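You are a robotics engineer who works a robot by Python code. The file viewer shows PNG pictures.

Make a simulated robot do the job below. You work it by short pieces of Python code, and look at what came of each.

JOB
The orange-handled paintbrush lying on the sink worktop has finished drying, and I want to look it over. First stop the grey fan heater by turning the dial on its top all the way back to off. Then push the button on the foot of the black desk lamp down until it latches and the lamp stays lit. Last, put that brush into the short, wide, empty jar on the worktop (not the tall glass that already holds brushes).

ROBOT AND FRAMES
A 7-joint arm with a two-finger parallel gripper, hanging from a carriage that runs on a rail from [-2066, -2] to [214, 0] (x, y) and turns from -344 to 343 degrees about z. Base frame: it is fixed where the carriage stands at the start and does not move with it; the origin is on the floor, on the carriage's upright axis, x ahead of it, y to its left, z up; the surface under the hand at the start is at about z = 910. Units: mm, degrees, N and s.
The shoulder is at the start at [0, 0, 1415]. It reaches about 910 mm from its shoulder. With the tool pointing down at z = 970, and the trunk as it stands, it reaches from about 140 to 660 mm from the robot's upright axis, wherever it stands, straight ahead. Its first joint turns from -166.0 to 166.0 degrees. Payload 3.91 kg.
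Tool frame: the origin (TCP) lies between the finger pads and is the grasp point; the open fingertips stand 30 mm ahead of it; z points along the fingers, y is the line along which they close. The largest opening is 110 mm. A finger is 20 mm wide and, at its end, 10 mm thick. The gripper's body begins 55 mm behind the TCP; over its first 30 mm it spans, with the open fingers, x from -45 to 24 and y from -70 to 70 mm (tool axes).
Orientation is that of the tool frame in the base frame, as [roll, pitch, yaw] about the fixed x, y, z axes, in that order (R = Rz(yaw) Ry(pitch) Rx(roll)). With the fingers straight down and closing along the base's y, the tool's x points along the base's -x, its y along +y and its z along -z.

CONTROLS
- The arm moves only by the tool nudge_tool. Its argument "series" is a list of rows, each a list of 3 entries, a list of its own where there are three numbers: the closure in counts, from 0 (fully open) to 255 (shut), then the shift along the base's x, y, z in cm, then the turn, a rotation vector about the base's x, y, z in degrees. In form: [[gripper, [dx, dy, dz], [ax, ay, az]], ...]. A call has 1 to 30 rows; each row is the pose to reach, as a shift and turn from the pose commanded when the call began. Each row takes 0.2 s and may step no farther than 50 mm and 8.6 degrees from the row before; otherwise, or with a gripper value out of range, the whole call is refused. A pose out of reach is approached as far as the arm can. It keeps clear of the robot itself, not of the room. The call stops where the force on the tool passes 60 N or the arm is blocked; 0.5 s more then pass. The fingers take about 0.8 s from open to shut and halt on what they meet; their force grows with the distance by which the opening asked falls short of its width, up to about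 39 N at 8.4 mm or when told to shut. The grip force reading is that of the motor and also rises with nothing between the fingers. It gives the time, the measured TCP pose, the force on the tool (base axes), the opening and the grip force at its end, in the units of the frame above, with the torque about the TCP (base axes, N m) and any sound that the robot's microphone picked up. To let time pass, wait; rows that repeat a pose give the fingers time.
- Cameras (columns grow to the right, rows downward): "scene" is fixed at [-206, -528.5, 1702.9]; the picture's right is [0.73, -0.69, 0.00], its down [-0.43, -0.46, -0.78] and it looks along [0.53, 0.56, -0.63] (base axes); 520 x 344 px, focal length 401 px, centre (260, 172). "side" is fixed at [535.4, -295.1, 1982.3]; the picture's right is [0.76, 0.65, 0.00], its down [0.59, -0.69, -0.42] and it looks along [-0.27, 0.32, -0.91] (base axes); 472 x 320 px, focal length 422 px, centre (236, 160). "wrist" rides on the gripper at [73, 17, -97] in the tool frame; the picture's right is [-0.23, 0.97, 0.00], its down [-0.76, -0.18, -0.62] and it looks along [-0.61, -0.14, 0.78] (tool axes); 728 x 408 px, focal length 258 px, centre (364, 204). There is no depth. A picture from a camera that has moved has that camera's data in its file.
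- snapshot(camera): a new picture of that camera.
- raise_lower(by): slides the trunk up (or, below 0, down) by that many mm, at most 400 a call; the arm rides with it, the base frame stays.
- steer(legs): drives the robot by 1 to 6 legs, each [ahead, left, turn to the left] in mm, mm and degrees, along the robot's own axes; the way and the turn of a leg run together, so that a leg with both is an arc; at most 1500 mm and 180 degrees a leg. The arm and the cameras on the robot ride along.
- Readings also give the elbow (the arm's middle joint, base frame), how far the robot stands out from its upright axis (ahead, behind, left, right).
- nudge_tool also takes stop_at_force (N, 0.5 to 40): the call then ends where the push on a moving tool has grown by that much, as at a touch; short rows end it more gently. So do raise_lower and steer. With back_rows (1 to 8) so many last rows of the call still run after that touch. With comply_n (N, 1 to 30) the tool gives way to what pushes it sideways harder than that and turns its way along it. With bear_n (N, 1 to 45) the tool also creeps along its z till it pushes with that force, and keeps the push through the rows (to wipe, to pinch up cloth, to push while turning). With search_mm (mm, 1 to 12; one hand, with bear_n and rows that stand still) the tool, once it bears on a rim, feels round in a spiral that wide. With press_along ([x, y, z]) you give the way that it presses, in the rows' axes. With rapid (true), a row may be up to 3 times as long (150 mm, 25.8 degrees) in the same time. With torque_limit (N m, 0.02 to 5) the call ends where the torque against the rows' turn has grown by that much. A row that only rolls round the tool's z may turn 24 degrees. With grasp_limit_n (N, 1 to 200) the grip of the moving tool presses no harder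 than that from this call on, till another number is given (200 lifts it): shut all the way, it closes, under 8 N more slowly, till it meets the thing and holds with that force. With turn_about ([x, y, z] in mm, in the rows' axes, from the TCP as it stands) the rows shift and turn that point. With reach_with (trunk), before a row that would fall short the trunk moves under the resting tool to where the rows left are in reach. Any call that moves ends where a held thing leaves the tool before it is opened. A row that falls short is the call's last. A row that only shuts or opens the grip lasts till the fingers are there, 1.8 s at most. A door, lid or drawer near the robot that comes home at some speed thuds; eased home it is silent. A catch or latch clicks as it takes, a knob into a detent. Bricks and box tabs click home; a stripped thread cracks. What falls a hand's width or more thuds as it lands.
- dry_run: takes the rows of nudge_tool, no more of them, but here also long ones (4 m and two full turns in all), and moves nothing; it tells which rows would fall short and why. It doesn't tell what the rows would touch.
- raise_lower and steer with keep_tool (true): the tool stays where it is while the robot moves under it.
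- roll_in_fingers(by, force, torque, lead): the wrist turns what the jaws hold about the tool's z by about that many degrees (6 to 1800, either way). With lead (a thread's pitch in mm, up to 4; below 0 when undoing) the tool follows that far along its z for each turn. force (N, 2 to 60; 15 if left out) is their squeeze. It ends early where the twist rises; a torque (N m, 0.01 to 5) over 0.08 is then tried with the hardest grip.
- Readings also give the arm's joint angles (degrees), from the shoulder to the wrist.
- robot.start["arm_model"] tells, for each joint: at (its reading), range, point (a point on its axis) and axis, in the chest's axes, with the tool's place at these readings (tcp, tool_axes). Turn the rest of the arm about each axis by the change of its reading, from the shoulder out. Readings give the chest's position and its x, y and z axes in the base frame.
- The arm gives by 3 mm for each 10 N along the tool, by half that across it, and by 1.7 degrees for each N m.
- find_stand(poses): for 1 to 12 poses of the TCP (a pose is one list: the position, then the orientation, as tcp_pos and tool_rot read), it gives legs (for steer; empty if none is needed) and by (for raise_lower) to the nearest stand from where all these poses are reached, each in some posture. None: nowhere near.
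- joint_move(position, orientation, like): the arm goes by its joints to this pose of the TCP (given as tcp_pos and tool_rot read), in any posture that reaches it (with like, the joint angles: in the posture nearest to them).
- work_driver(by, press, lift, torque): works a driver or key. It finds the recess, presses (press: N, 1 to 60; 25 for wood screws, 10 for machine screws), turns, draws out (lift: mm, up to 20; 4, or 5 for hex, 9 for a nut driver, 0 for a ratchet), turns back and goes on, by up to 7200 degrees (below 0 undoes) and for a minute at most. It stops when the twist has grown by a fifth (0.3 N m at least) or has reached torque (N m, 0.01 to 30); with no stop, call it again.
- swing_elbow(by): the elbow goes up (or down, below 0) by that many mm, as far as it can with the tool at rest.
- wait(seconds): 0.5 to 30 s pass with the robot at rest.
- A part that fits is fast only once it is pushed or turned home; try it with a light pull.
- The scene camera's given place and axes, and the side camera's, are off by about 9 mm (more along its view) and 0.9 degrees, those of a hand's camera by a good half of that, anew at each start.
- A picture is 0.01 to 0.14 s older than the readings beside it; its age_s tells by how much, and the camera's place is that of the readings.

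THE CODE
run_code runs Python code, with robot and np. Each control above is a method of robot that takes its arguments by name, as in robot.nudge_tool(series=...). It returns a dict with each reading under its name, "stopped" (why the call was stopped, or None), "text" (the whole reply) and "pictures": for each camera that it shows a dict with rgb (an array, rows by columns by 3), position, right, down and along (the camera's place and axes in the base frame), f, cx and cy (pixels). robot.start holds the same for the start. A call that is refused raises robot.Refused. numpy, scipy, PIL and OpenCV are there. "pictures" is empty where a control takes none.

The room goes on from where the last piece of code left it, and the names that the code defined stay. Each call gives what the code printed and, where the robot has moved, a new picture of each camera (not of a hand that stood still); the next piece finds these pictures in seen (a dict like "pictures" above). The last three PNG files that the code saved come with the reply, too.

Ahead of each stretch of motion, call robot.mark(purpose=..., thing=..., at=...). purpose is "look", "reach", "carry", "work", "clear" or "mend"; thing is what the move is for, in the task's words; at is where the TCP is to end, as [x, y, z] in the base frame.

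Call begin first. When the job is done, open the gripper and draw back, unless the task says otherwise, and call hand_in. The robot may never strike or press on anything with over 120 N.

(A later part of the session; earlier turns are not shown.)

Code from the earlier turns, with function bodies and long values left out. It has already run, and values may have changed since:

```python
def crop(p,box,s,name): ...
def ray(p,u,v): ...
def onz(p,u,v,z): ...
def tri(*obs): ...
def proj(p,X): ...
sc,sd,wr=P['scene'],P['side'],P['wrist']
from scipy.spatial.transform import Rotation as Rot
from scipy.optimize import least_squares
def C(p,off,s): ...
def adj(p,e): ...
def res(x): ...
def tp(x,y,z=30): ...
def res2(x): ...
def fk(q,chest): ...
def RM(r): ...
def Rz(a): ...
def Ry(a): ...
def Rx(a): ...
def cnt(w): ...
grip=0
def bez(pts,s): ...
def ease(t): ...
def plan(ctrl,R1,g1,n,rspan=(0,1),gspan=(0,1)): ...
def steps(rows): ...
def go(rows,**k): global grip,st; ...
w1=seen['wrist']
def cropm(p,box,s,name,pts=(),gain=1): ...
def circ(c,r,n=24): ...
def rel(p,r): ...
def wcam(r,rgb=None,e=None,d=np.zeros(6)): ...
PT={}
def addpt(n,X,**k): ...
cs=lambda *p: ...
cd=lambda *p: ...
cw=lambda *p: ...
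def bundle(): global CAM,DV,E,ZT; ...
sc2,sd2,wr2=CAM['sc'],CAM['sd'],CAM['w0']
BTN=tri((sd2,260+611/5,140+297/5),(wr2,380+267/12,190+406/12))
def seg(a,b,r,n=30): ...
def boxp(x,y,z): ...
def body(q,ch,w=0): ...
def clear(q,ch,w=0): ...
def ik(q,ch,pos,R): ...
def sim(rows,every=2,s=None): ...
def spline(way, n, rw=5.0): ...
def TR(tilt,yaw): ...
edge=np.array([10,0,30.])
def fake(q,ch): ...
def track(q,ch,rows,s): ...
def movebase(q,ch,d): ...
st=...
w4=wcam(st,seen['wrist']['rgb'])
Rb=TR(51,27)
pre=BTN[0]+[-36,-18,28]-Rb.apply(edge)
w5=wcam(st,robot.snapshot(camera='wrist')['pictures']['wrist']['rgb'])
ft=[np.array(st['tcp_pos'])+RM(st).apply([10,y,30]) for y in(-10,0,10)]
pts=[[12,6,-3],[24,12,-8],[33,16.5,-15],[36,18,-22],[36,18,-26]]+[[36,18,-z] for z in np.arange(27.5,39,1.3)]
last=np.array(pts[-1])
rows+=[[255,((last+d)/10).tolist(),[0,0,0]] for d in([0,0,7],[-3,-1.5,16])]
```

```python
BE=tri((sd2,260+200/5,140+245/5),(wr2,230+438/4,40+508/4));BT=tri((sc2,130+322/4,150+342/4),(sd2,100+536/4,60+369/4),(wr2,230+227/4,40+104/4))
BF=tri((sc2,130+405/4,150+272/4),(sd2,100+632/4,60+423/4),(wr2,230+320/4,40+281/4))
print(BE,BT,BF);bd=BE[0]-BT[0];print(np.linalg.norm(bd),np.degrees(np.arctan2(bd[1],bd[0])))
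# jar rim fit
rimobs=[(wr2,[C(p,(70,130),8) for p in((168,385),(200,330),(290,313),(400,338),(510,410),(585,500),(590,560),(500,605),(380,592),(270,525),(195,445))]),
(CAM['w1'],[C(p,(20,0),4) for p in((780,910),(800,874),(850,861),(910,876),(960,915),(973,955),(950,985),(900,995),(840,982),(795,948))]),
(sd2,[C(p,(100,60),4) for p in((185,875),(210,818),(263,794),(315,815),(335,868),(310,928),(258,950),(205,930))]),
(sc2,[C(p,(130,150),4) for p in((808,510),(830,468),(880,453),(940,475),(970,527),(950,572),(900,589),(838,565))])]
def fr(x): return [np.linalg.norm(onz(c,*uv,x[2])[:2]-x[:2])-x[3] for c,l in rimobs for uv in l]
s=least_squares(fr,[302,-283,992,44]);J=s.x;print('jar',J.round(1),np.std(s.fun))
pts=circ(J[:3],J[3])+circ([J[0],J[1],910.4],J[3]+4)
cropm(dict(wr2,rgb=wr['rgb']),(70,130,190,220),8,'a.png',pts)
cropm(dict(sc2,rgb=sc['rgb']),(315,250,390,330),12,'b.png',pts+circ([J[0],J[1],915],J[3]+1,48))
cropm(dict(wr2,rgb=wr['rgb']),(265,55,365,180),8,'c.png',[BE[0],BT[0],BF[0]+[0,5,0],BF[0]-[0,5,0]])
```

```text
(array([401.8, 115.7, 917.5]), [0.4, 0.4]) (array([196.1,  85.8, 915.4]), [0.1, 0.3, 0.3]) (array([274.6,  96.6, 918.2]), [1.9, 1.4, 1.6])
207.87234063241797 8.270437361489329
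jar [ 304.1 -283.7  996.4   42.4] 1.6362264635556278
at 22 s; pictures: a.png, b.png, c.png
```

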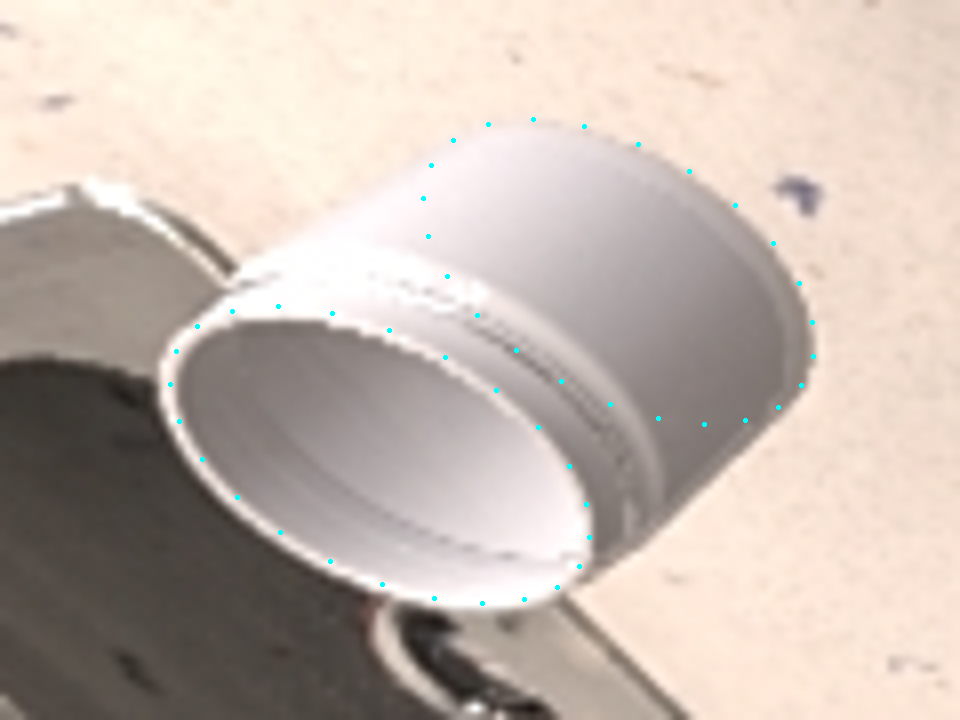

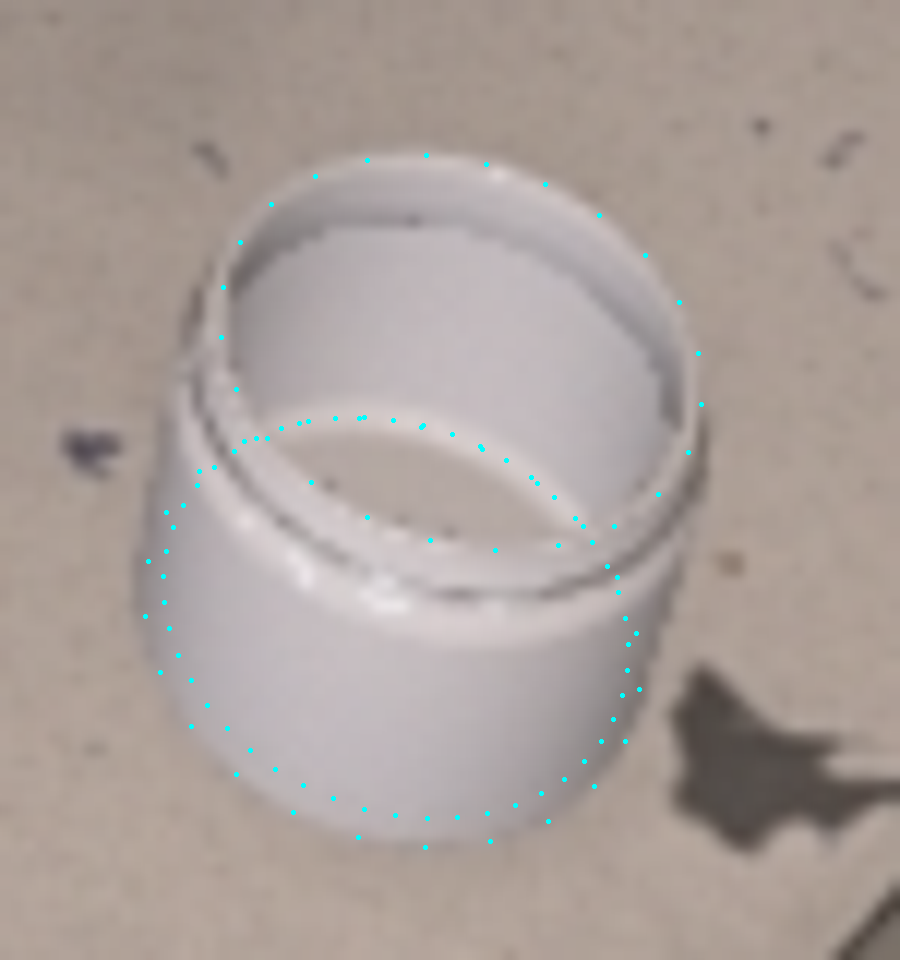

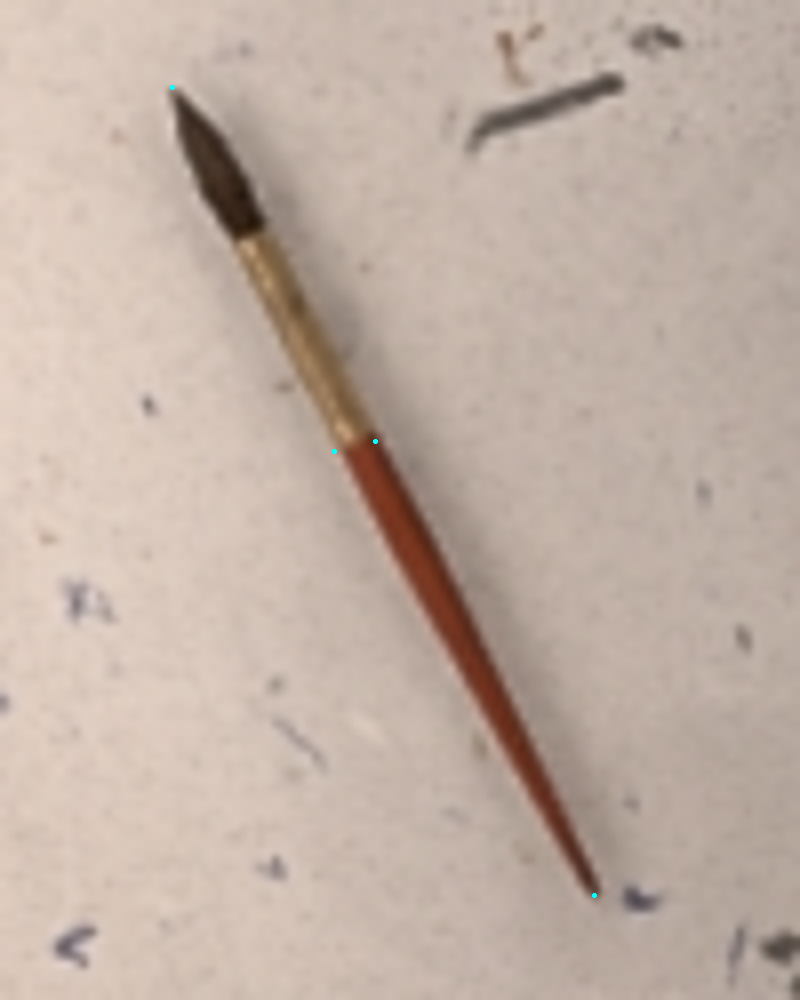

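```python
real=st
bu=np.r_[bd[:2]/np.linalg.norm(bd[:2]),0];byaw=np.degrees(np.arctan2(bu[1],bu[0]))
G=BE[0]-142*bu;G[2]=915.4
TI=13;Rg=TR(TI,byaw)
tipc=G.copy();tipc[2]=911.3+10*np.sin(np.radians(TI));Tg=tipc-Rg.apply([0,0,30]);print(G,Tg)
preg=Tg+[0,0,36]
rowsB=spline([([470,165,992],TR(50,26),255),([330,112,1003],TR(27,14),cnt(22)),(preg,Rg,cnt(34))],12);print(steps(rowsB));q=sim(rowsB,1);print(robot.dry_run(series=rowsB)['text'])
ch=np.array(st['chest position']);q=ik(q,ch,Tg,Rg);st=fake(q,ch)
foot_t=Rg.inv().apply(np.r_[BE[0][:2],915.4]-Tg)
def bpose(foot,lean,yaw):
    R=TR(TI-(90-lean),yaw);return np.array(foot)-R.apply(foot_t),R
for jy in(-20,0,15):
    u=Rz(jy).apply([1,0,0]);Jc=np.r_[J[:2],0]
    way=[(Tg+[0,-3,45],Rg,255),([250,-90,1110],TR(-15,(byaw+jy)/2),255),(*bpose(Jc-25*u+[0,12,1030],38,jy),255),(*bpose(Jc-8*u+[0,0,990],38,jy),255),(*bpose(Jc+38*u+[0,0,919],41,jy),255)]
    rows=spline(way,20);print(jy,steps(rows));sim(rows,4)
st=real
```

```text
[261.2767801   95.27392185 915.4       ] [254.59843225  94.30317513 942.78061249]
(np.float64(37.2), np.float64(7.4))
0 [553. 205. 977.] [-45.  67. 107.  59. -19. -42. -86.] [ 110.  206. 1262.] {'shade': (59, 'fore'), 'larm': (35, 'fing'), 'heater': (35, 'hand'), 'jar': (337, 'wrist'), 'top': (40, 'fing')}
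1 [533. 195. 982.] [-49.  68. 108.  67. -16. -46. -88.] [  96.  222. 1263.] {'shade': (67, 'fore'), 'larm': (57, 'fing'), 'heater': (35, 'hand'), 'jar': (324, 'wrist'), 'top': (44, 'fing')}
2 [507. 182. 986.] [-53.  68. 110.  76. -14. -51. -89.] [  79.  239. 1263.] {'shade': (78, 'fore'), 'larm': (85, 'fing'), 'heater': (36, 'hand'), 'jar': (311, 'wrist'), 'top': (49, 'fing')}
3 [478. 168. 991.] [-57.  68. 111.  85. -13. -55. -90.] [  60.  255. 1262.] {'shade': (92, 'fore'), 'larm': (117, 'fing'), 'heater': (37, 'hand'), 'jar': (298, 'wrist'), 'top': (54, 'fing')}
4 [445. 154. 995.] [-61.  68. 113.  93. -13. -59. -90.] [  43.  270. 1265.] {'shade': (105, 'hand'), 'larm': (153, 'fing'), 'heater': (51, 'hand'), 'jar': (291, 'wrist'), 'top': (57, 'fing')}
5 [411. 140. 998.] [-65.  71. 115. 100. -19. -60. -87.] [  29.  285. 1278.] {'shade': (107, 'hand'), 'larm': (190, 'fing'), 'heater': (79, 'hand'), 'jar': (293, 'hand'), 'top': (59, 'fing')}
6 [ 378.  128. 1001.] [-67.  74. 116. 106. -27. -60. -82.] [  19.  298. 1296.] {'shade': (109, 'hand'), 'larm': (207, 'hand'), 'heater': (107, 'fing'), 'jar': (290, 'hand'), 'top': (61, 'fing')}
7 [ 347.  117. 1003.] [-69.  77. 117. 110. -35. -60. -78.] [  13.  307. 1312.] {'shade': (114, 'hand'), 'larm': (214, 'hand'), 'heater': (128, 'hand'), 'jar': (285, 'hand'), 'top': (61, 'fing')}
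8 [ 316.  108. 1002.] [-70.  79. 119. 114. -42. -60. -75.] [   7.  314. 1325.] {'shade': (120, 'wrist'), 'larm': (223, 'wrist'), 'heater': (149, 'hand'), 'jar': (280, 'hand'), 'top': (60, 'fing')}
9 [289. 101. 994.] [-70.  80. 120. 116. -46. -61. -72.] [   3.  317. 1330.] {'shade': (129, 'wrist'), 'larm': (232, 'wrist'), 'heater': (168, 'hand'), 'jar': (277, 'hand'), 'top': (52, 'fing')}
10 [269.  97. 985.] [-71.  81. 122. 117. -50. -61. -70.] [   2.  318. 1332.] {'shade': (136, 'wrist'), 'larm': (240, 'wrist'), 'heater': (182, 'hand'), 'jar': (276, 'hand'), 'top': (43, 'fing')}
11 [255.  94. 979.] [-71.  81. 123. 117. -52. -61. -68.] [1.000e+00 3.180e+02 1.332e+03] {'shade': (141, 'wrist'), 'larm': (245, 'wrist'), 'heater': (193, 'hand'), 'jar': (276, 'hand'), 'top': (37, 'fing')}
every row is in reach
-20 (np.float64(36.8), np.float64(7.0))
3 [ 254.   76. 1019.] [-69.  84. 119. 121. -58. -65. -69.] [  14.  317. 1356.] {'shade': (138, 'wrist'), 'larm': (236, 'wrist'), 'heater': (190, 'hand'), 'jar': (266, 'hand'), 'top': (77, 'fing')}
7 [ 252.  -35. 1086.] [-51.  87. 107. 116. -85. -79. -64.] [ 109.  252. 1382.] {'shade': (136, 'fore'), 'larm': (215, 'fore'), 'heater': (173, 'hand'), 'jar': (198, 'hand'), 'top': (144, 'fing')}
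11 [ 233. -167. 1143.] [ -26.   87.  100.   98. -110.  -96.  -58.] [ 192.  122. 1382.] {'shade': (142, 'elbow'), 'larm': (209, 'elbow'), 'heater': (172, 'hand'), 'jar': (145, 'fing'), 'top': (202, 'fing')}
15 [ 232. -258. 1121.] [  -7.   82.  100.   77. -115. -103.  -52.] [ 210.    4. 1354.] {'shade': (193, 'upper'), 'larm': (259, 'upper'), 'heater': (188, 'hand'), 'jar': (105, 'fing'), 'top': (180, 'fing')}
19 [ 268. -270. 1049.] [  -0.   77.  103.   62. -109.  -99.  -42.] [ 202.  -35. 1322.] {'shade': (216, 'upper'), 'larm': (285, 'upper'), 'heater': (162, 'hand'), 'jar': (26, 'fing'), 'top': (109, 'fing')}
0 (np.float64(38.7), np.float64(5.4))
3 [ 254.   73. 1022.] [-69.  84. 118. 121. -59. -65. -69.] [  16.  316. 1357.] {'shade': (138, 'wrist'), 'larm': (235, 'wrist'), 'heater': (189, 'hand'), 'jar': (265, 'hand'), 'top': (81, 'fing')}
7 [ 252.  -44. 1091.] [-50.  86. 106. 115. -88. -80. -70.] [ 111.  249. 1375.] {'shade': (134, 'fore'), 'larm': (213, 'fore'), 'heater': (171, 'hand'), 'jar': (194, 'fing'), 'top': (149, 'fing')}
11 [ 231. -186. 1144.] [ -27.   84.   97.   98. -111.  -92.  -72.] [ 188.  129. 1367.] {'shade': (134, 'elbow'), 'larm': (204, 'fore'), 'heater': (174, 'hand'), 'jar': (136, 'fing'), 'top': (202, 'fing')}
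15 [ 226. -284. 1125.] [ -10.   79.   96.   79. -117.  -96.  -70.] [ 206.   25. 1338.] {'shade': (176, 'upper'), 'larm': (248, 'elbow'), 'heater': (193, 'hand'), 'jar': (109, 'fing'), 'top': (184, 'fing')}
19 [ 265. -284. 1049.] [  -5.   75.   99.   65. -111.  -93.  -59.] [ 200.   -7. 1310.] {'shade': (193, 'upper'), 'larm': (268, 'upper'), 'heater': (145, 'wrist'), 'jar': (26, 'fing'), 'top': (109, 'fing')}
15 (np.float64(40.1), np.float64(5.5))
3 [ 254.   71. 1025.] [-68.  84. 118. 121. -60. -66. -70.] [  17.  315. 1357.] {'shade': (139, 'wrist'), 'larm': (235, 'wrist'), 'heater': (189, 'hand'), 'jar': (264, 'hand'), 'top': (83, 'fing')}
7 [ 251.  -51. 1095.] [-50.  85. 104. 114. -89. -81. -75.] [ 112.  247. 1370.] {'shade': (132, 'fore'), 'larm': (211, 'fore'), 'heater': (168, 'hand'), 'jar': (189, 'fing'), 'top': (153, 'fing')}
11 [ 232. -201. 1144.] [ -29.   82.   96.   99. -110.  -89.  -83.] [ 183.  136. 1354.] {'shade': (129, 'elbow'), 'larm': (202, 'fore'), 'heater': (177, 'hand'), 'jar': (130, 'fing'), 'top': (202, 'fing')}
15 [ 227. -304. 1127.] [ -13.   77.   93.   82. -116.  -89.  -83.] [ 202.   39. 1326.] {'shade': (166, 'elbow'), 'larm': (240, 'elbow'), 'heater': (192, 'hand'), 'jar': (112, 'fing'), 'top': (187, 'fing')}
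19 [ 266. -294. 1049.] [  -9.   73.   97.   69. -111.  -87.  -73.] [ 196.   17. 1298.] {'shade': (177, 'upper'), 'larm': (258, 'upper'), 'heater': (132, 'wrist'), 'jar': (26, 'fing'), 'top': (109, 'fing')}
at 22 s; pictures: scene, wrist, side
```

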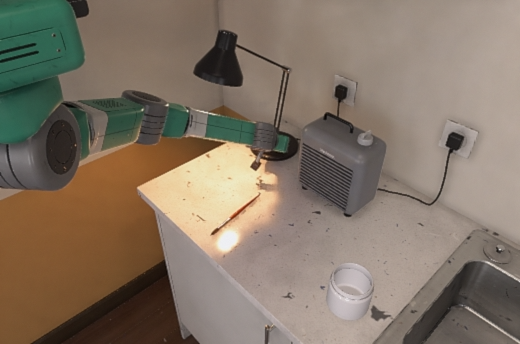

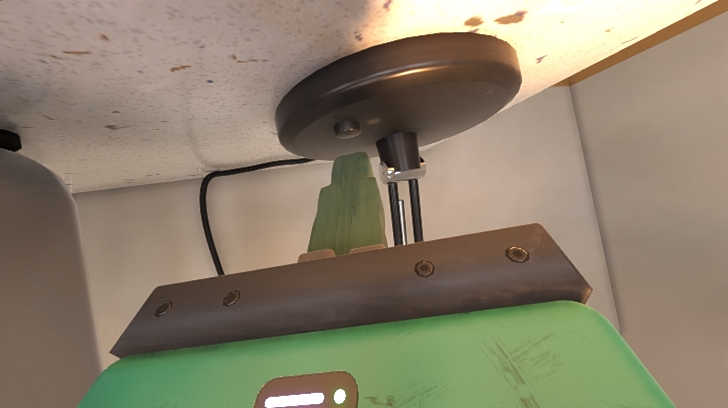

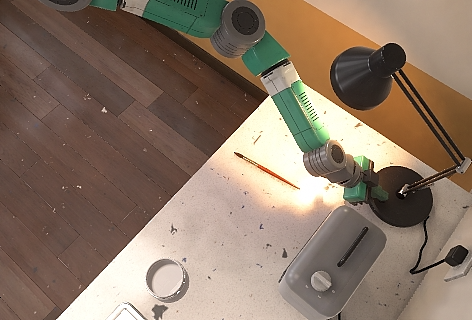

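```python
robot.mark(purpose='reach',thing='orange-handled paintbrush',at=Tg.round(1).tolist())
r7=go(rowsB)
print(fk(st['joint angles'],np.array(st['chest position']))[2],preg)
w7=wcam(st,robot.snapshot(camera='wrist')['pictures']['wrist']['rgb'])
cropm(w7,(230,20,480,260),4,'a.png',[G,BT[0],BE[0]]+[Tg+Rg.apply([x,y,30]) for x in(-10,10) for y in(-17,17)])
```

```text
clock: 25.3
tcp_pos: [253.4, 94.6, 979.4]
tool_rot: [179.9, 12.8, -172.1]
force: [-0.5, 1.2, -1.6]
ft_torque: [0.01, 0.02, 0.0]
width: 34.9
grasp_force: 0.1
joint angles: [-70.5, 81.4, 123.0, 117.2, -52.4, -60.5, -68.4]
elbow: [2.0, 316.6, 1337.4]
joints allow a turn about the tool's z of: [270.0, -240.0]
trunk travel left (down, up): [-492.0, 88.0]
robot x, y, heading: [-142.5, 1.4, 0.1]
stands out: [429.0, 94.0, 392.0, 94.0]
chest position: [-143.2, 0.2, 1409.2]
chest axes: [[1.0, 0.0017, 0.0], [-0.0017, 1.0, 0.0], [0.0, 0.0, 1.0]]
[253.48138867  93.66969024 980.16659682] [254.59843225  94.30317513 978.78061249]
at 25 s; pictures: scene, wrist, side, a.png
```

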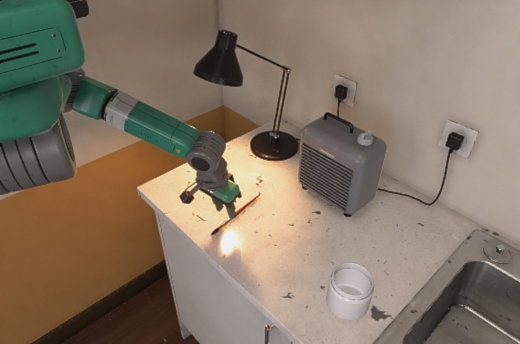

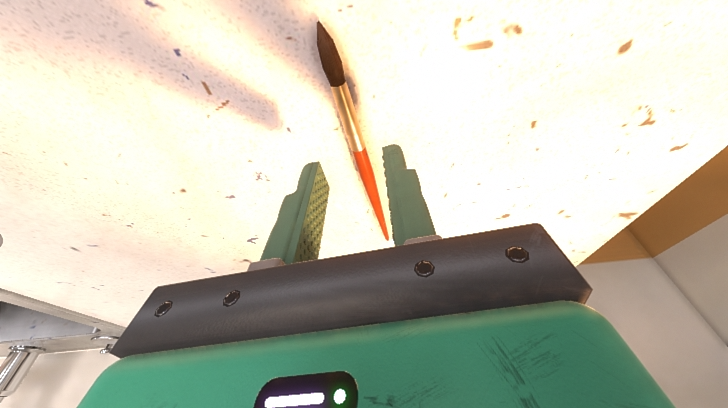

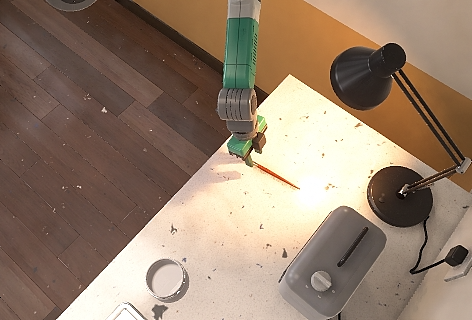

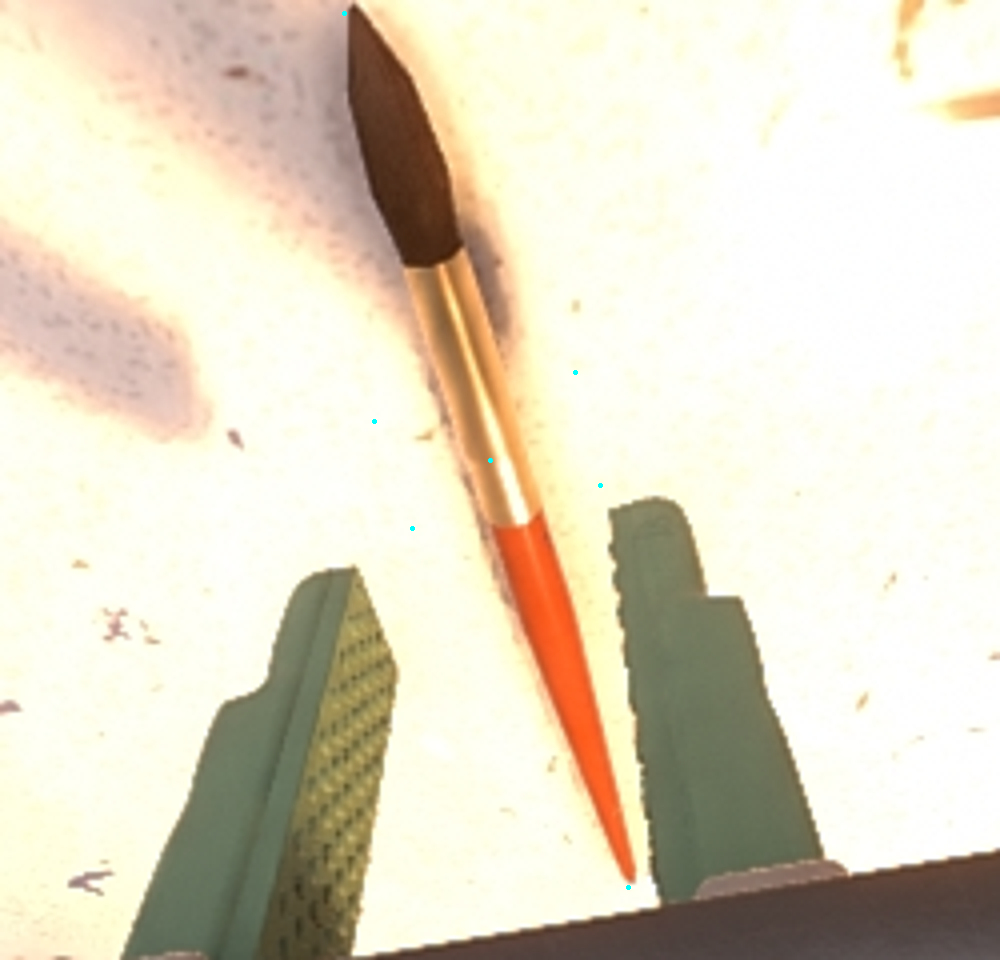

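```python
rows=[[grip,[0.08*f,0.08*f,-z/10],[0,0,0.3*f]] for f,z in((.4,10),(.8,22),(1,31),(1,34),(1,35.7),(1,37))]
go(rows,stop_at_force=4)
r8=go([[255,[0,0,0],[0,0,0]]],grasp_limit_n=20)
w8=wcam(st,robot.snapshot(camera='wrist')['pictures']['wrist']['rgb'])
cropm(w8,(250,20,460,270),4,'a.png',[G,BT[0],BE[0]])
```

```text
clock: 27.5
tcp_pos: [255.7, 96.6, 941.4]
tool_rot: [179.9, 12.7, -171.5]
force: [-0.4, -0.3, -0.2]
ft_torque: [-0.02, 0.04, -0.01]
width: 34.9
grasp_force: 0.1
joint angles: [-69.9, 77.2, 125.6, 112.5, -48.8, -58.6, -68.0]
elbow: [4.3, 308.7, 1308.0]
joints allow a turn about the tool's z of: [270.0, -170.0]
trunk travel left (down, up): [-492.0, 88.0]
robot x, y, heading: [-142.5, 1.4, 0.1]
stands out: [430.0, 94.0, 383.0, 94.0]
chest position: [-143.2, 0.2, 1409.2]
chest axes: [[1.0, 0.0017, 0.0], [-0.0017, 1.0, 0.0], [0.0, 0.0, 1.0]]
clock: 28.9
tcp_pos: [255.7, 96.5, 941.3]
tool_rot: [-179.9, 12.9, -171.4]
force: [-0.2, -0.3, 1.0]
mean force: [0.05, -0.03, 0.13]
ft_torque: [0.0, 0.04, -0.02]
width: 9.2
grasp_force: 18.0
joint angles: [-70.2, 77.2, 125.6, 112.6, -48.6, -58.3, -68.0]
elbow: [0.1, 311.9, 1310.1]
joints allow a turn about the tool's z of: [270.0, -170.0]
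trunk travel left (down, up): [-492.0, 88.0]
robot x, y, heading: [-142.5, 1.4, 0.1]
stands out: [430.0, 94.0, 383.0, 94.0]
chest position: [-143.2, 0.2, 1409.2]
chest axes: [[1.0, 0.0017, 0.0], [-0.0017, 1.0, 0.0], [0.0, 0.0, 1.0]]
at 29 s; pictures: scene, wrist, side, a.png
```

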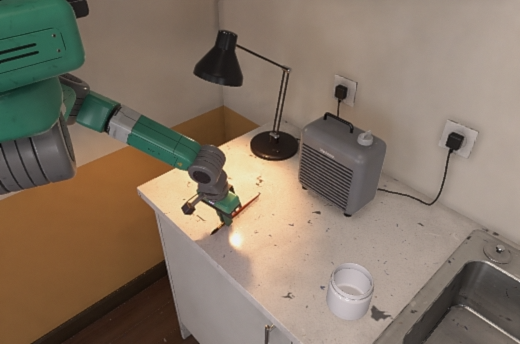

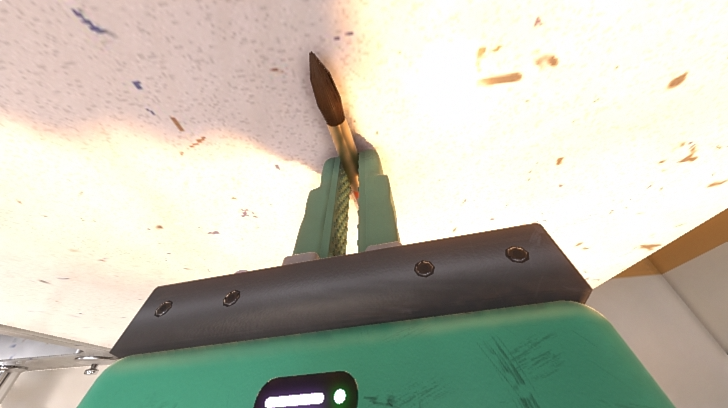

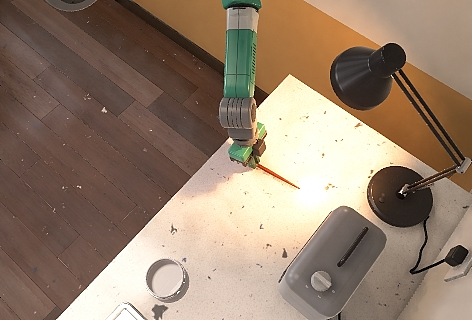

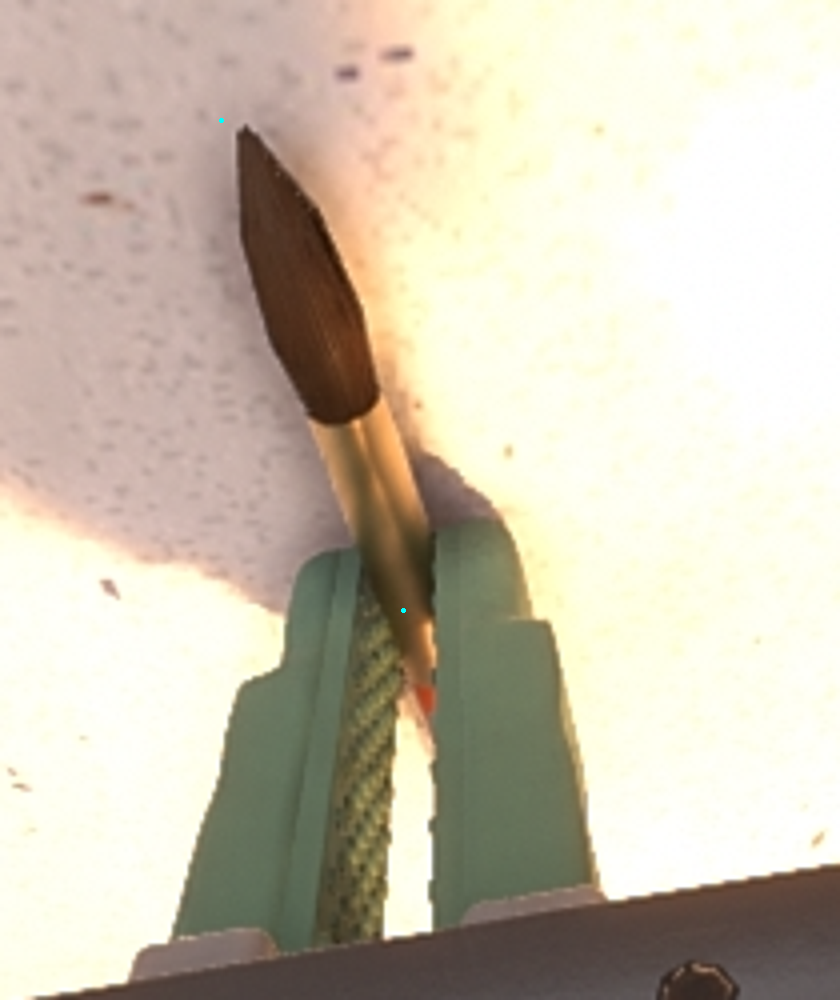

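```python
foot_t=RM(st).inv().apply(np.r_[BE[0][:2],915.6]-st['tcp_pos']);foot_t[1]=0
tip_t=RM(st).inv().apply(BT[0]-st['tcp_pos']);tip_t[1]=0;print(foot_t,tip_t)
jy=0;u=np.array([1.,0,0]);Jc=np.r_[J[:2],0]
Tf,Rf=bpose(Jc+38*u+[0,0,919],41,jy)
way=[(np.array(st['tcp_pos'])+[0,-4,40],RM(st),255),([248,-90,1098],TR(-16,4),255),(*bpose(Jc+8*u+[0,0,1018],41,jy),255)]
rows=spline(way,16);print(steps(rows),robot.dry_run(series=rows)['text'])
for r in rows: print((np.array(st['tcp_pos'])+np.array(r[1])*10+(Rot.from_rotvec(r[2],degrees=True)*RM(st)).apply(foot_t)).round(0),end=' ')
robot.mark(purpose='carry',thing='orange-handled paintbrush',at=Tf.round(1).tolist())
r9=go(rows)
def show(pts):
    p={k:robot.snapshot(camera=k)['pictures'][k]['rgb'] for k in('scene','side','wrist')}
    cropm(dict(sc2,rgb=p['scene']),(260,160,420,335),6,'a.png',pts)
    cropm(dict(sd2,rgb=p['side']),(50,180,230,320),6,'b.png',pts)
    cropm(wcam(st,p['wrist']),(240,20,490,280),4,'c.png',pts)
W=lambda x:np.array(st['tcp_pos'])+RM(st).apply(x)
show([W(foot_t),W(tip_t)]+circ(J[:3],J[3]))
```

```text
[-137.87246536    0.           57.94735054] [64.78438388  0.         11.73589811]
(np.float64(37.6), np.float64(5.7)) every row is in reach
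[401. 118. 930.] [401. 115. 951.] [401. 106. 972.] [399.  86. 986.] [395.  57. 994.] [389.  24. 998.] [ 381.  -13. 1000.] [ 372.  -50. 1002.] [ 363.  -88. 1005.] [ 354. -124. 1009.] [ 345. -159. 1012.] [ 336. -192. 1015.] [ 328. -222. 1017.] [ 321. -248. 1018.] [ 316. -269. 1018.] [ 312. -284. 1018.] clock: 32.6
tcp_pos: [235.1, -283.8, 1145.7]
tool_rot: [179.8, -35.9, 179.9]
force: [-0.3, 1.0, 0.1]
ft_torque: [0.0, 0.07, -0.04]
width: 9.2
grasp_force: 17.3
joint angles: [-10.4, 81.5, 94.9, 81.1, -116.2, -96.0, -71.1]
elbow: [209.9, 27.7, 1348.6]
joints allow a turn about the tool's z of: [240.0, -130.0]
trunk travel left (down, up): [-492.0, 88.0]
robot x, y, heading: [-142.5, 1.4, 0.1]
stands out: [559.0, 94.0, 94.0, 341.0]
chest position: [-143.2, 0.2, 1409.3]
chest axes: [[1.0, 0.0018, 0.0], [-0.0018, 1.0, 0.0], [0.0, 0.0, 1.0]]
at 33 s; pictures: scene, wrist, side, a.png, b.png, c.png
```

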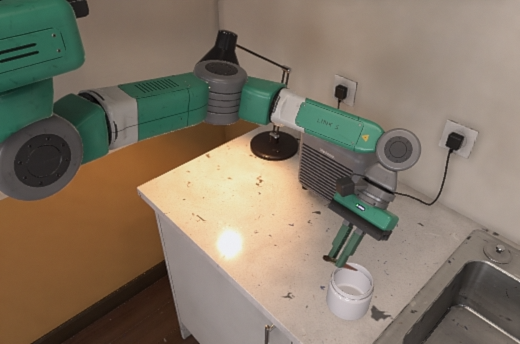

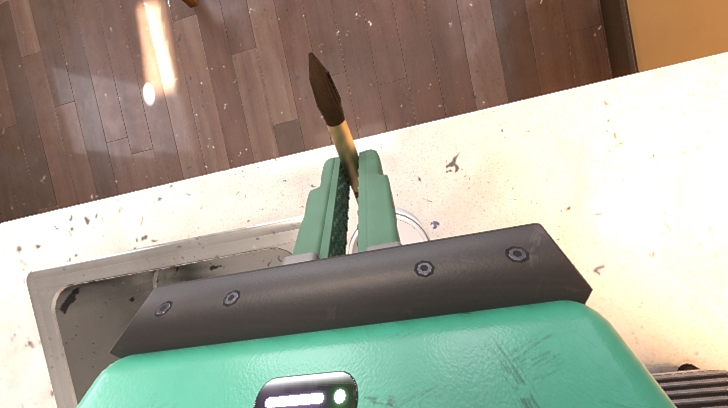

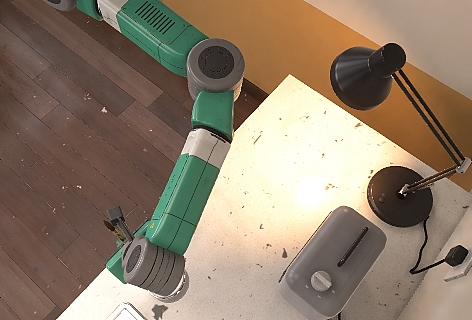

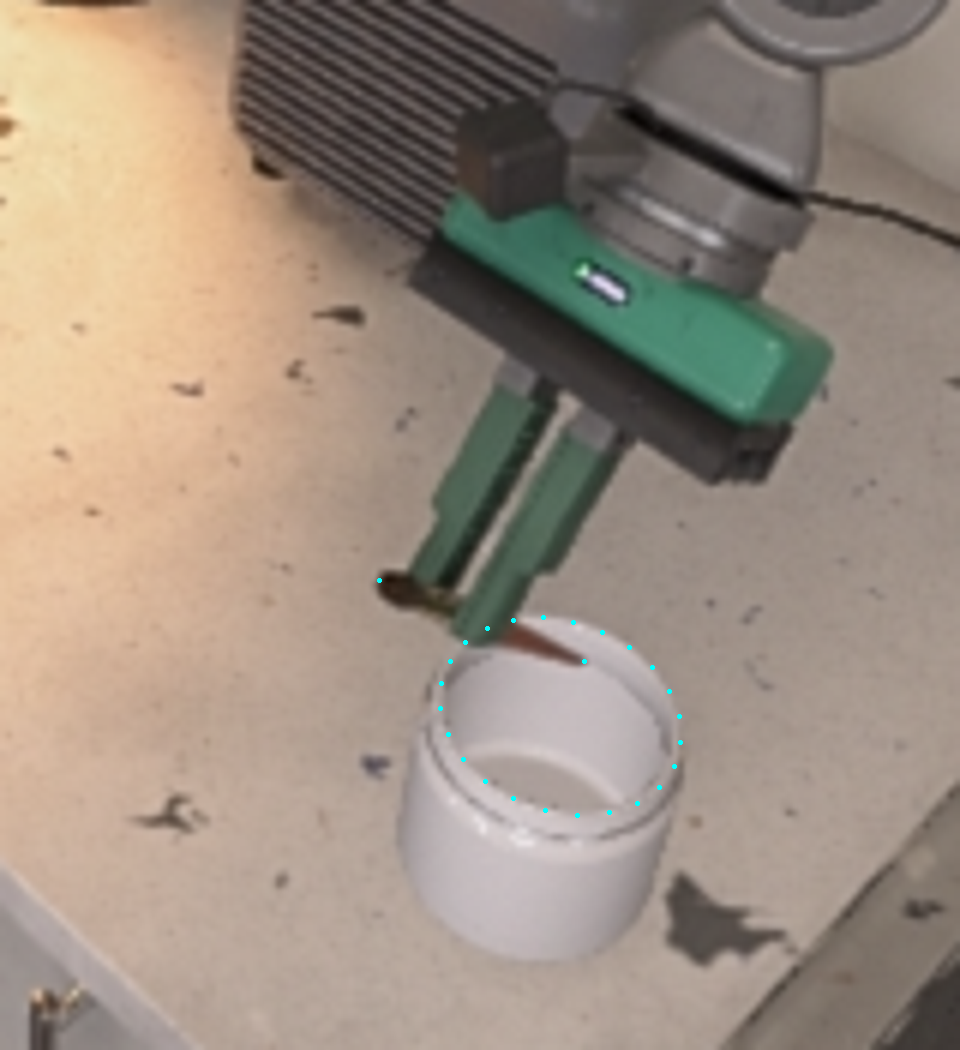

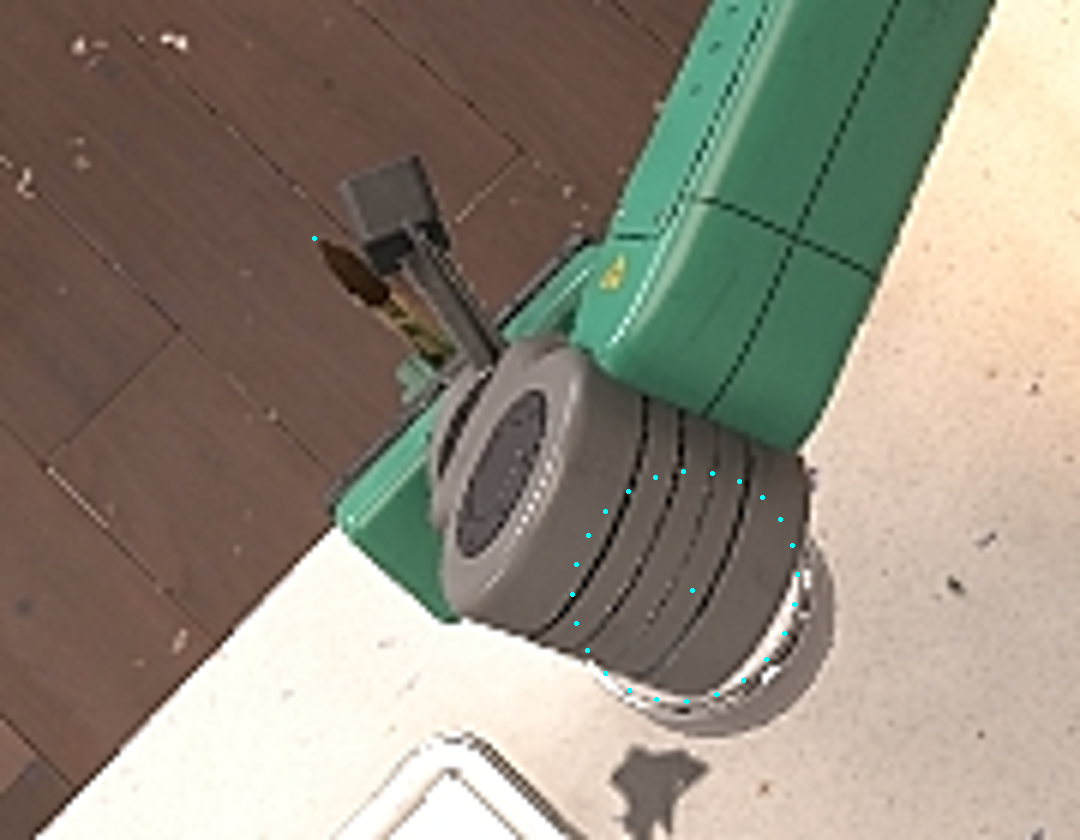

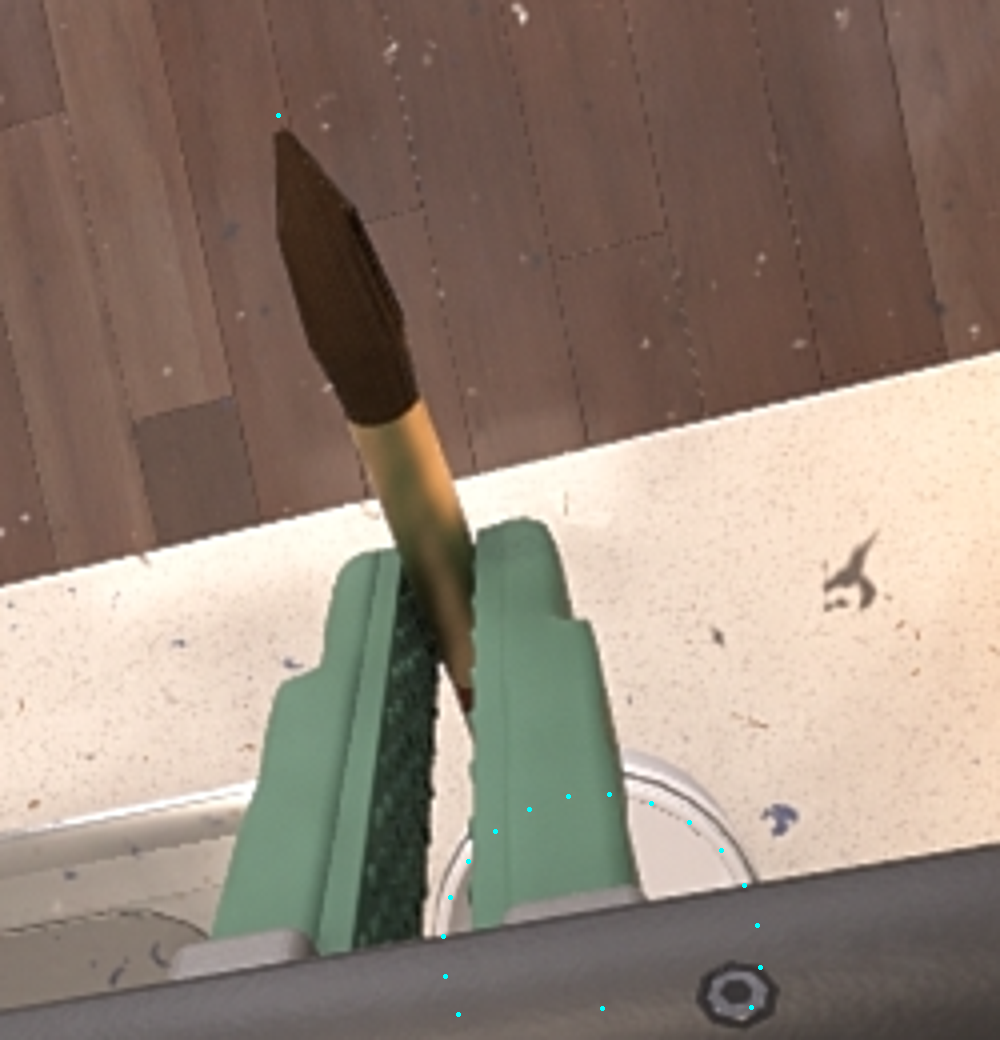

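```python
w9=wcam(st,seen['wrist']['rgb'])
a=np.clip((np.asarray(w9['rgb']).astype(float)-120)*1.88,0,255)
cropm(dict(w9,rgb=a),(335,140,475,270),8,'a.png',circ(J[:3],J[3])+[PT[11],PT[12],PT[13]])
for n,uv in((11,(781,820)),(12,(717,636)),(13,(856,586))): print(PT[n].round(1),onz(w9,*C(uv,(240,20),4),ZT).round(1))
cropm(dict(sd2,rgb=sd['rgb']),(135,248,200,313),15,'b.png',circ(J[:3],J[3])+[PT[11]]+circ([J[0],J[1],912],48))
cropm(dict(CAM['w1'],rgb=w1['rgb']),(205,175,290,260),12,'c.png',circ(J[:3],J[3])+[PT[11]]+circ([J[0],J[1],912],48))
```

```text
[ 292.  -219.2  910.4] [ 291.5 -220.7  910.4]
[ 227.1 -228.6  910.4] [ 225.6 -230.2  910.4]
[ 217.8 -181.6  910.4] [ 218.4 -182.4  910.4]
at 33 s; pictures: a.png, b.png, c.png
```

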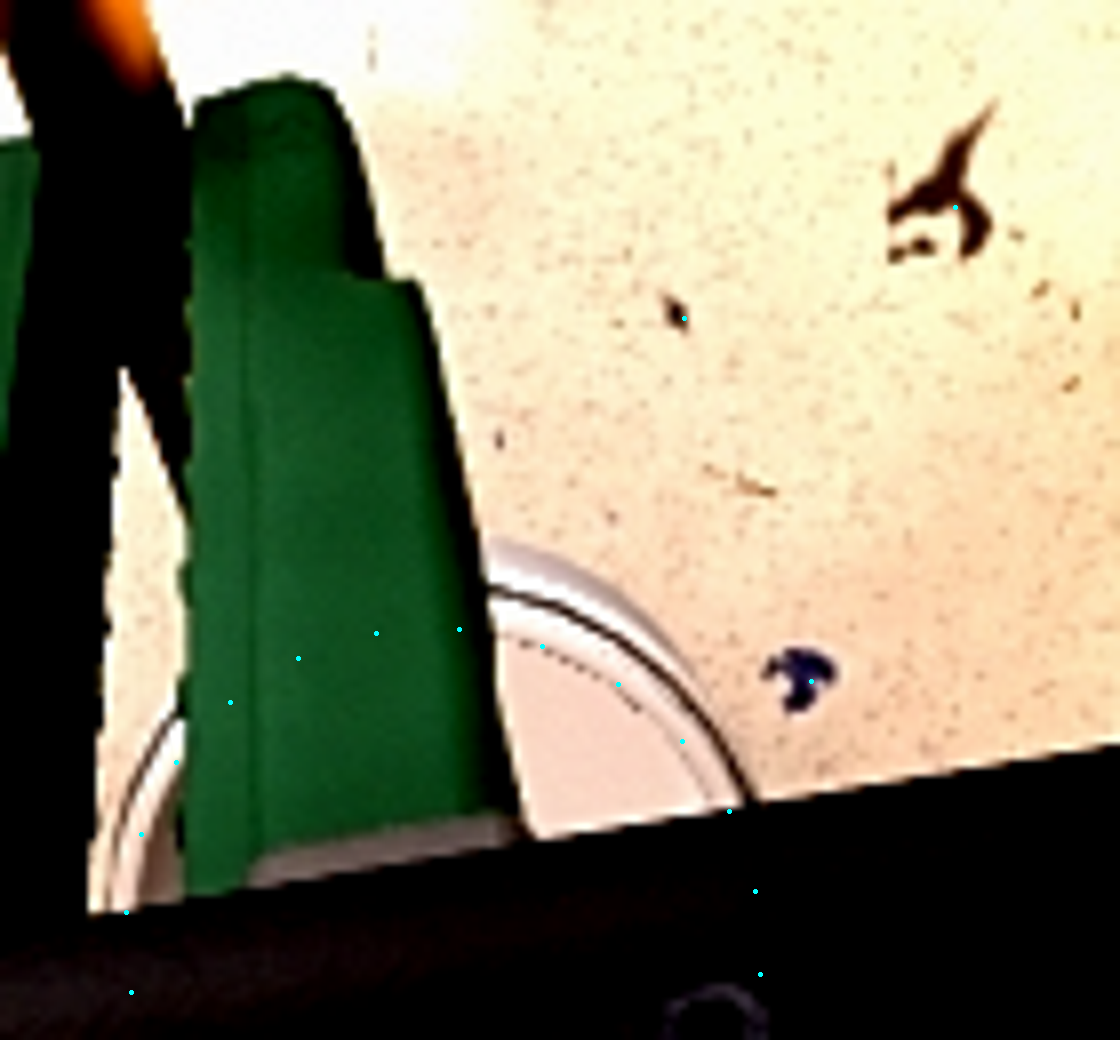

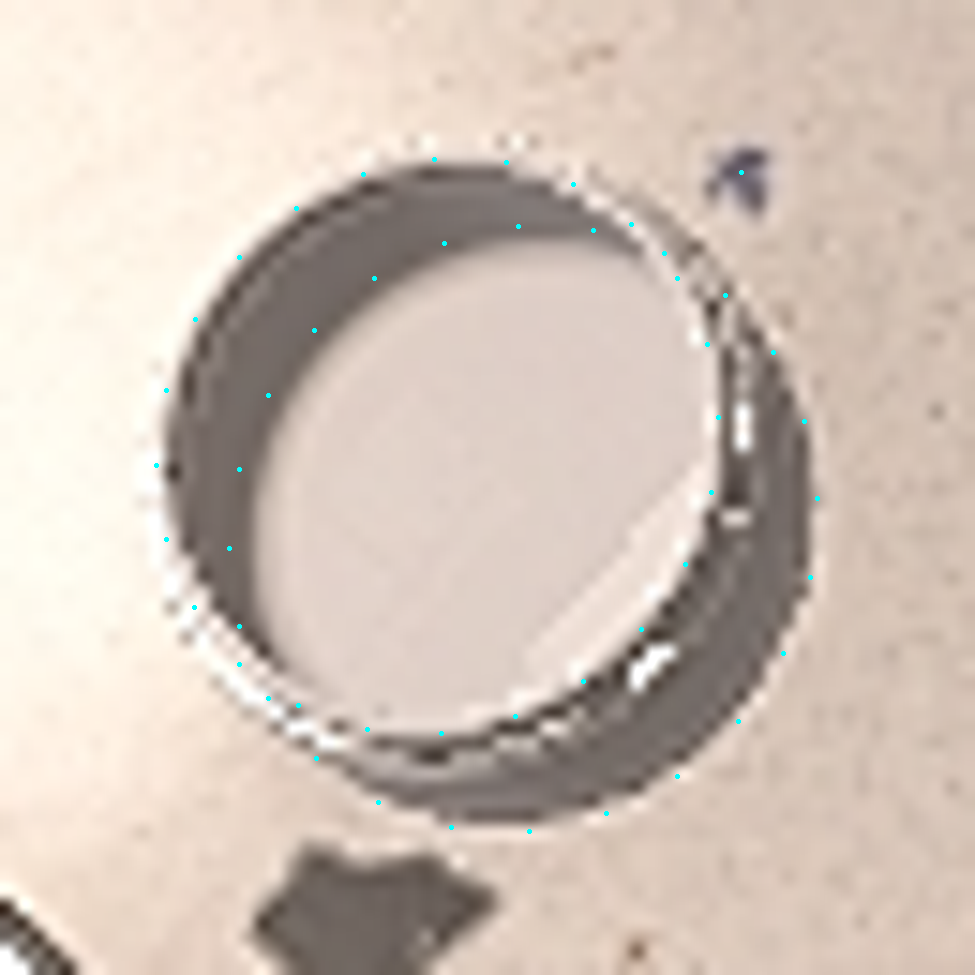

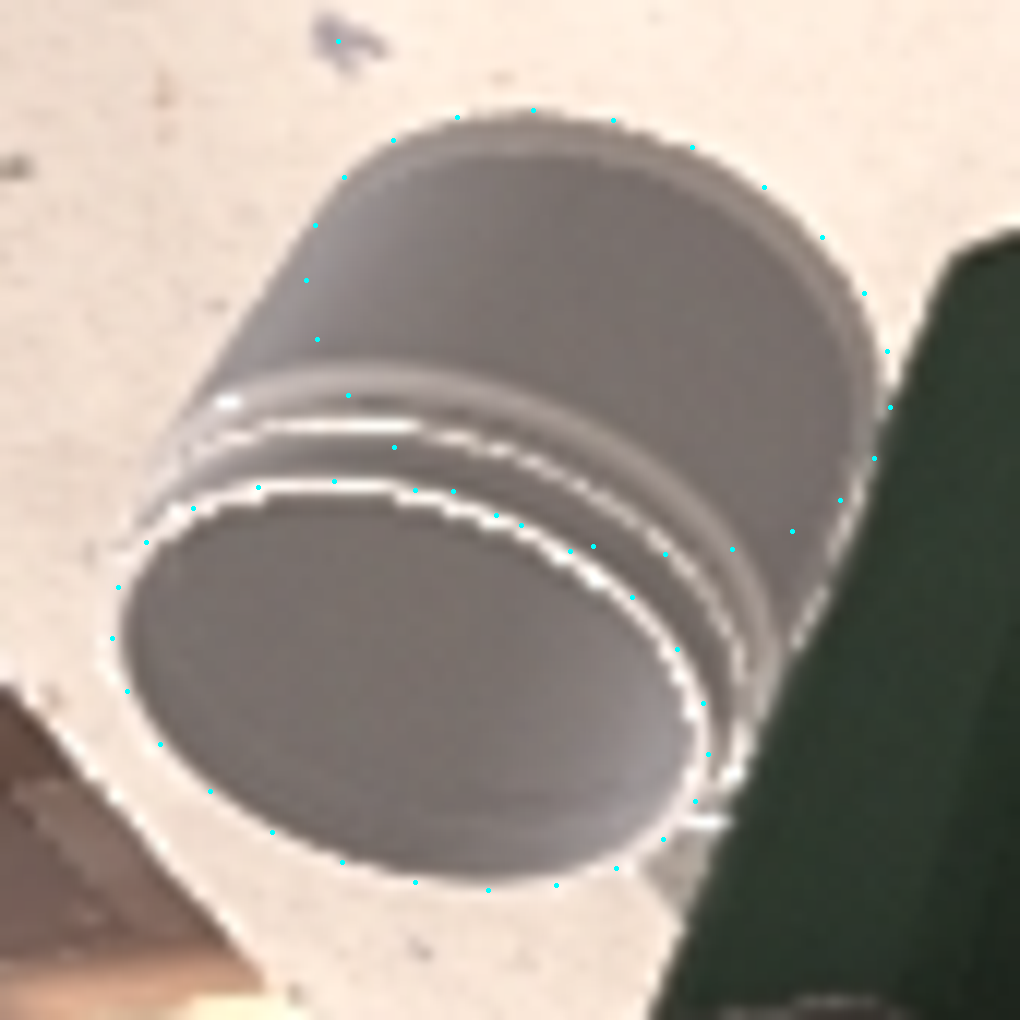

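```python
Tf,Rf=bpose([342.5,-284.5,917.5],41.3,0)
p0=np.array(st['tcp_pos']);d=Tf-p0;rv=(Rf*RM(st).inv()).as_rotvec(degrees=True);print(Tf,d)
rows=[[255,(d*f/10).round(3).tolist(),(rv*f).round(3).tolist()] for f in(.07,.2,.36,.52,.67,.79,.88,.94,.975,1)]
robot.mark(purpose='carry',thing='orange-handled paintbrush',at=Tf.round(1).tolist())
r10=go(rows)
print(W(foot_t))
show([W(foot_t),W(tip_t)]+circ(J[:3],J[3]))
```

```text
[ 264.35070919 -284.5        1045.01235425] [  29.25070919   -0.7        -100.68764575]
clock: 35.0
tcp_pos: [264.2, -284.9, 1045.0]
tool_rot: [-179.7, -35.7, 179.7]
force: [-0.4, -0.5, 0.7]
ft_torque: [0.0, -0.03, 0.02]
width: 9.2
grasp_force: 18.2
joint angles: [-5.2, 73.8, 98.6, 65.5, -109.9, -93.2, -59.6]
elbow: [197.3, -7.0, 1302.5]
joints allow a turn about the tool's z of: [230.0, -130.0]
trunk travel left (down, up): [-492.0, 88.0]
robot x, y, heading: [-142.5, 1.4, 0.1]
stands out: [590.0, 94.0, 94.0, 342.0]
chest position: [-143.2, 0.2, 1409.4]
chest axes: [[1.0, 0.0017, 0.0], [-0.0017, 1.0, 0.0], [0.0, 0.0, 1.0]]
[ 342.34709443 -285.61259536  917.48829081]
at 35 s; pictures: scene, wrist, side, a.png, b.png, c.png
```

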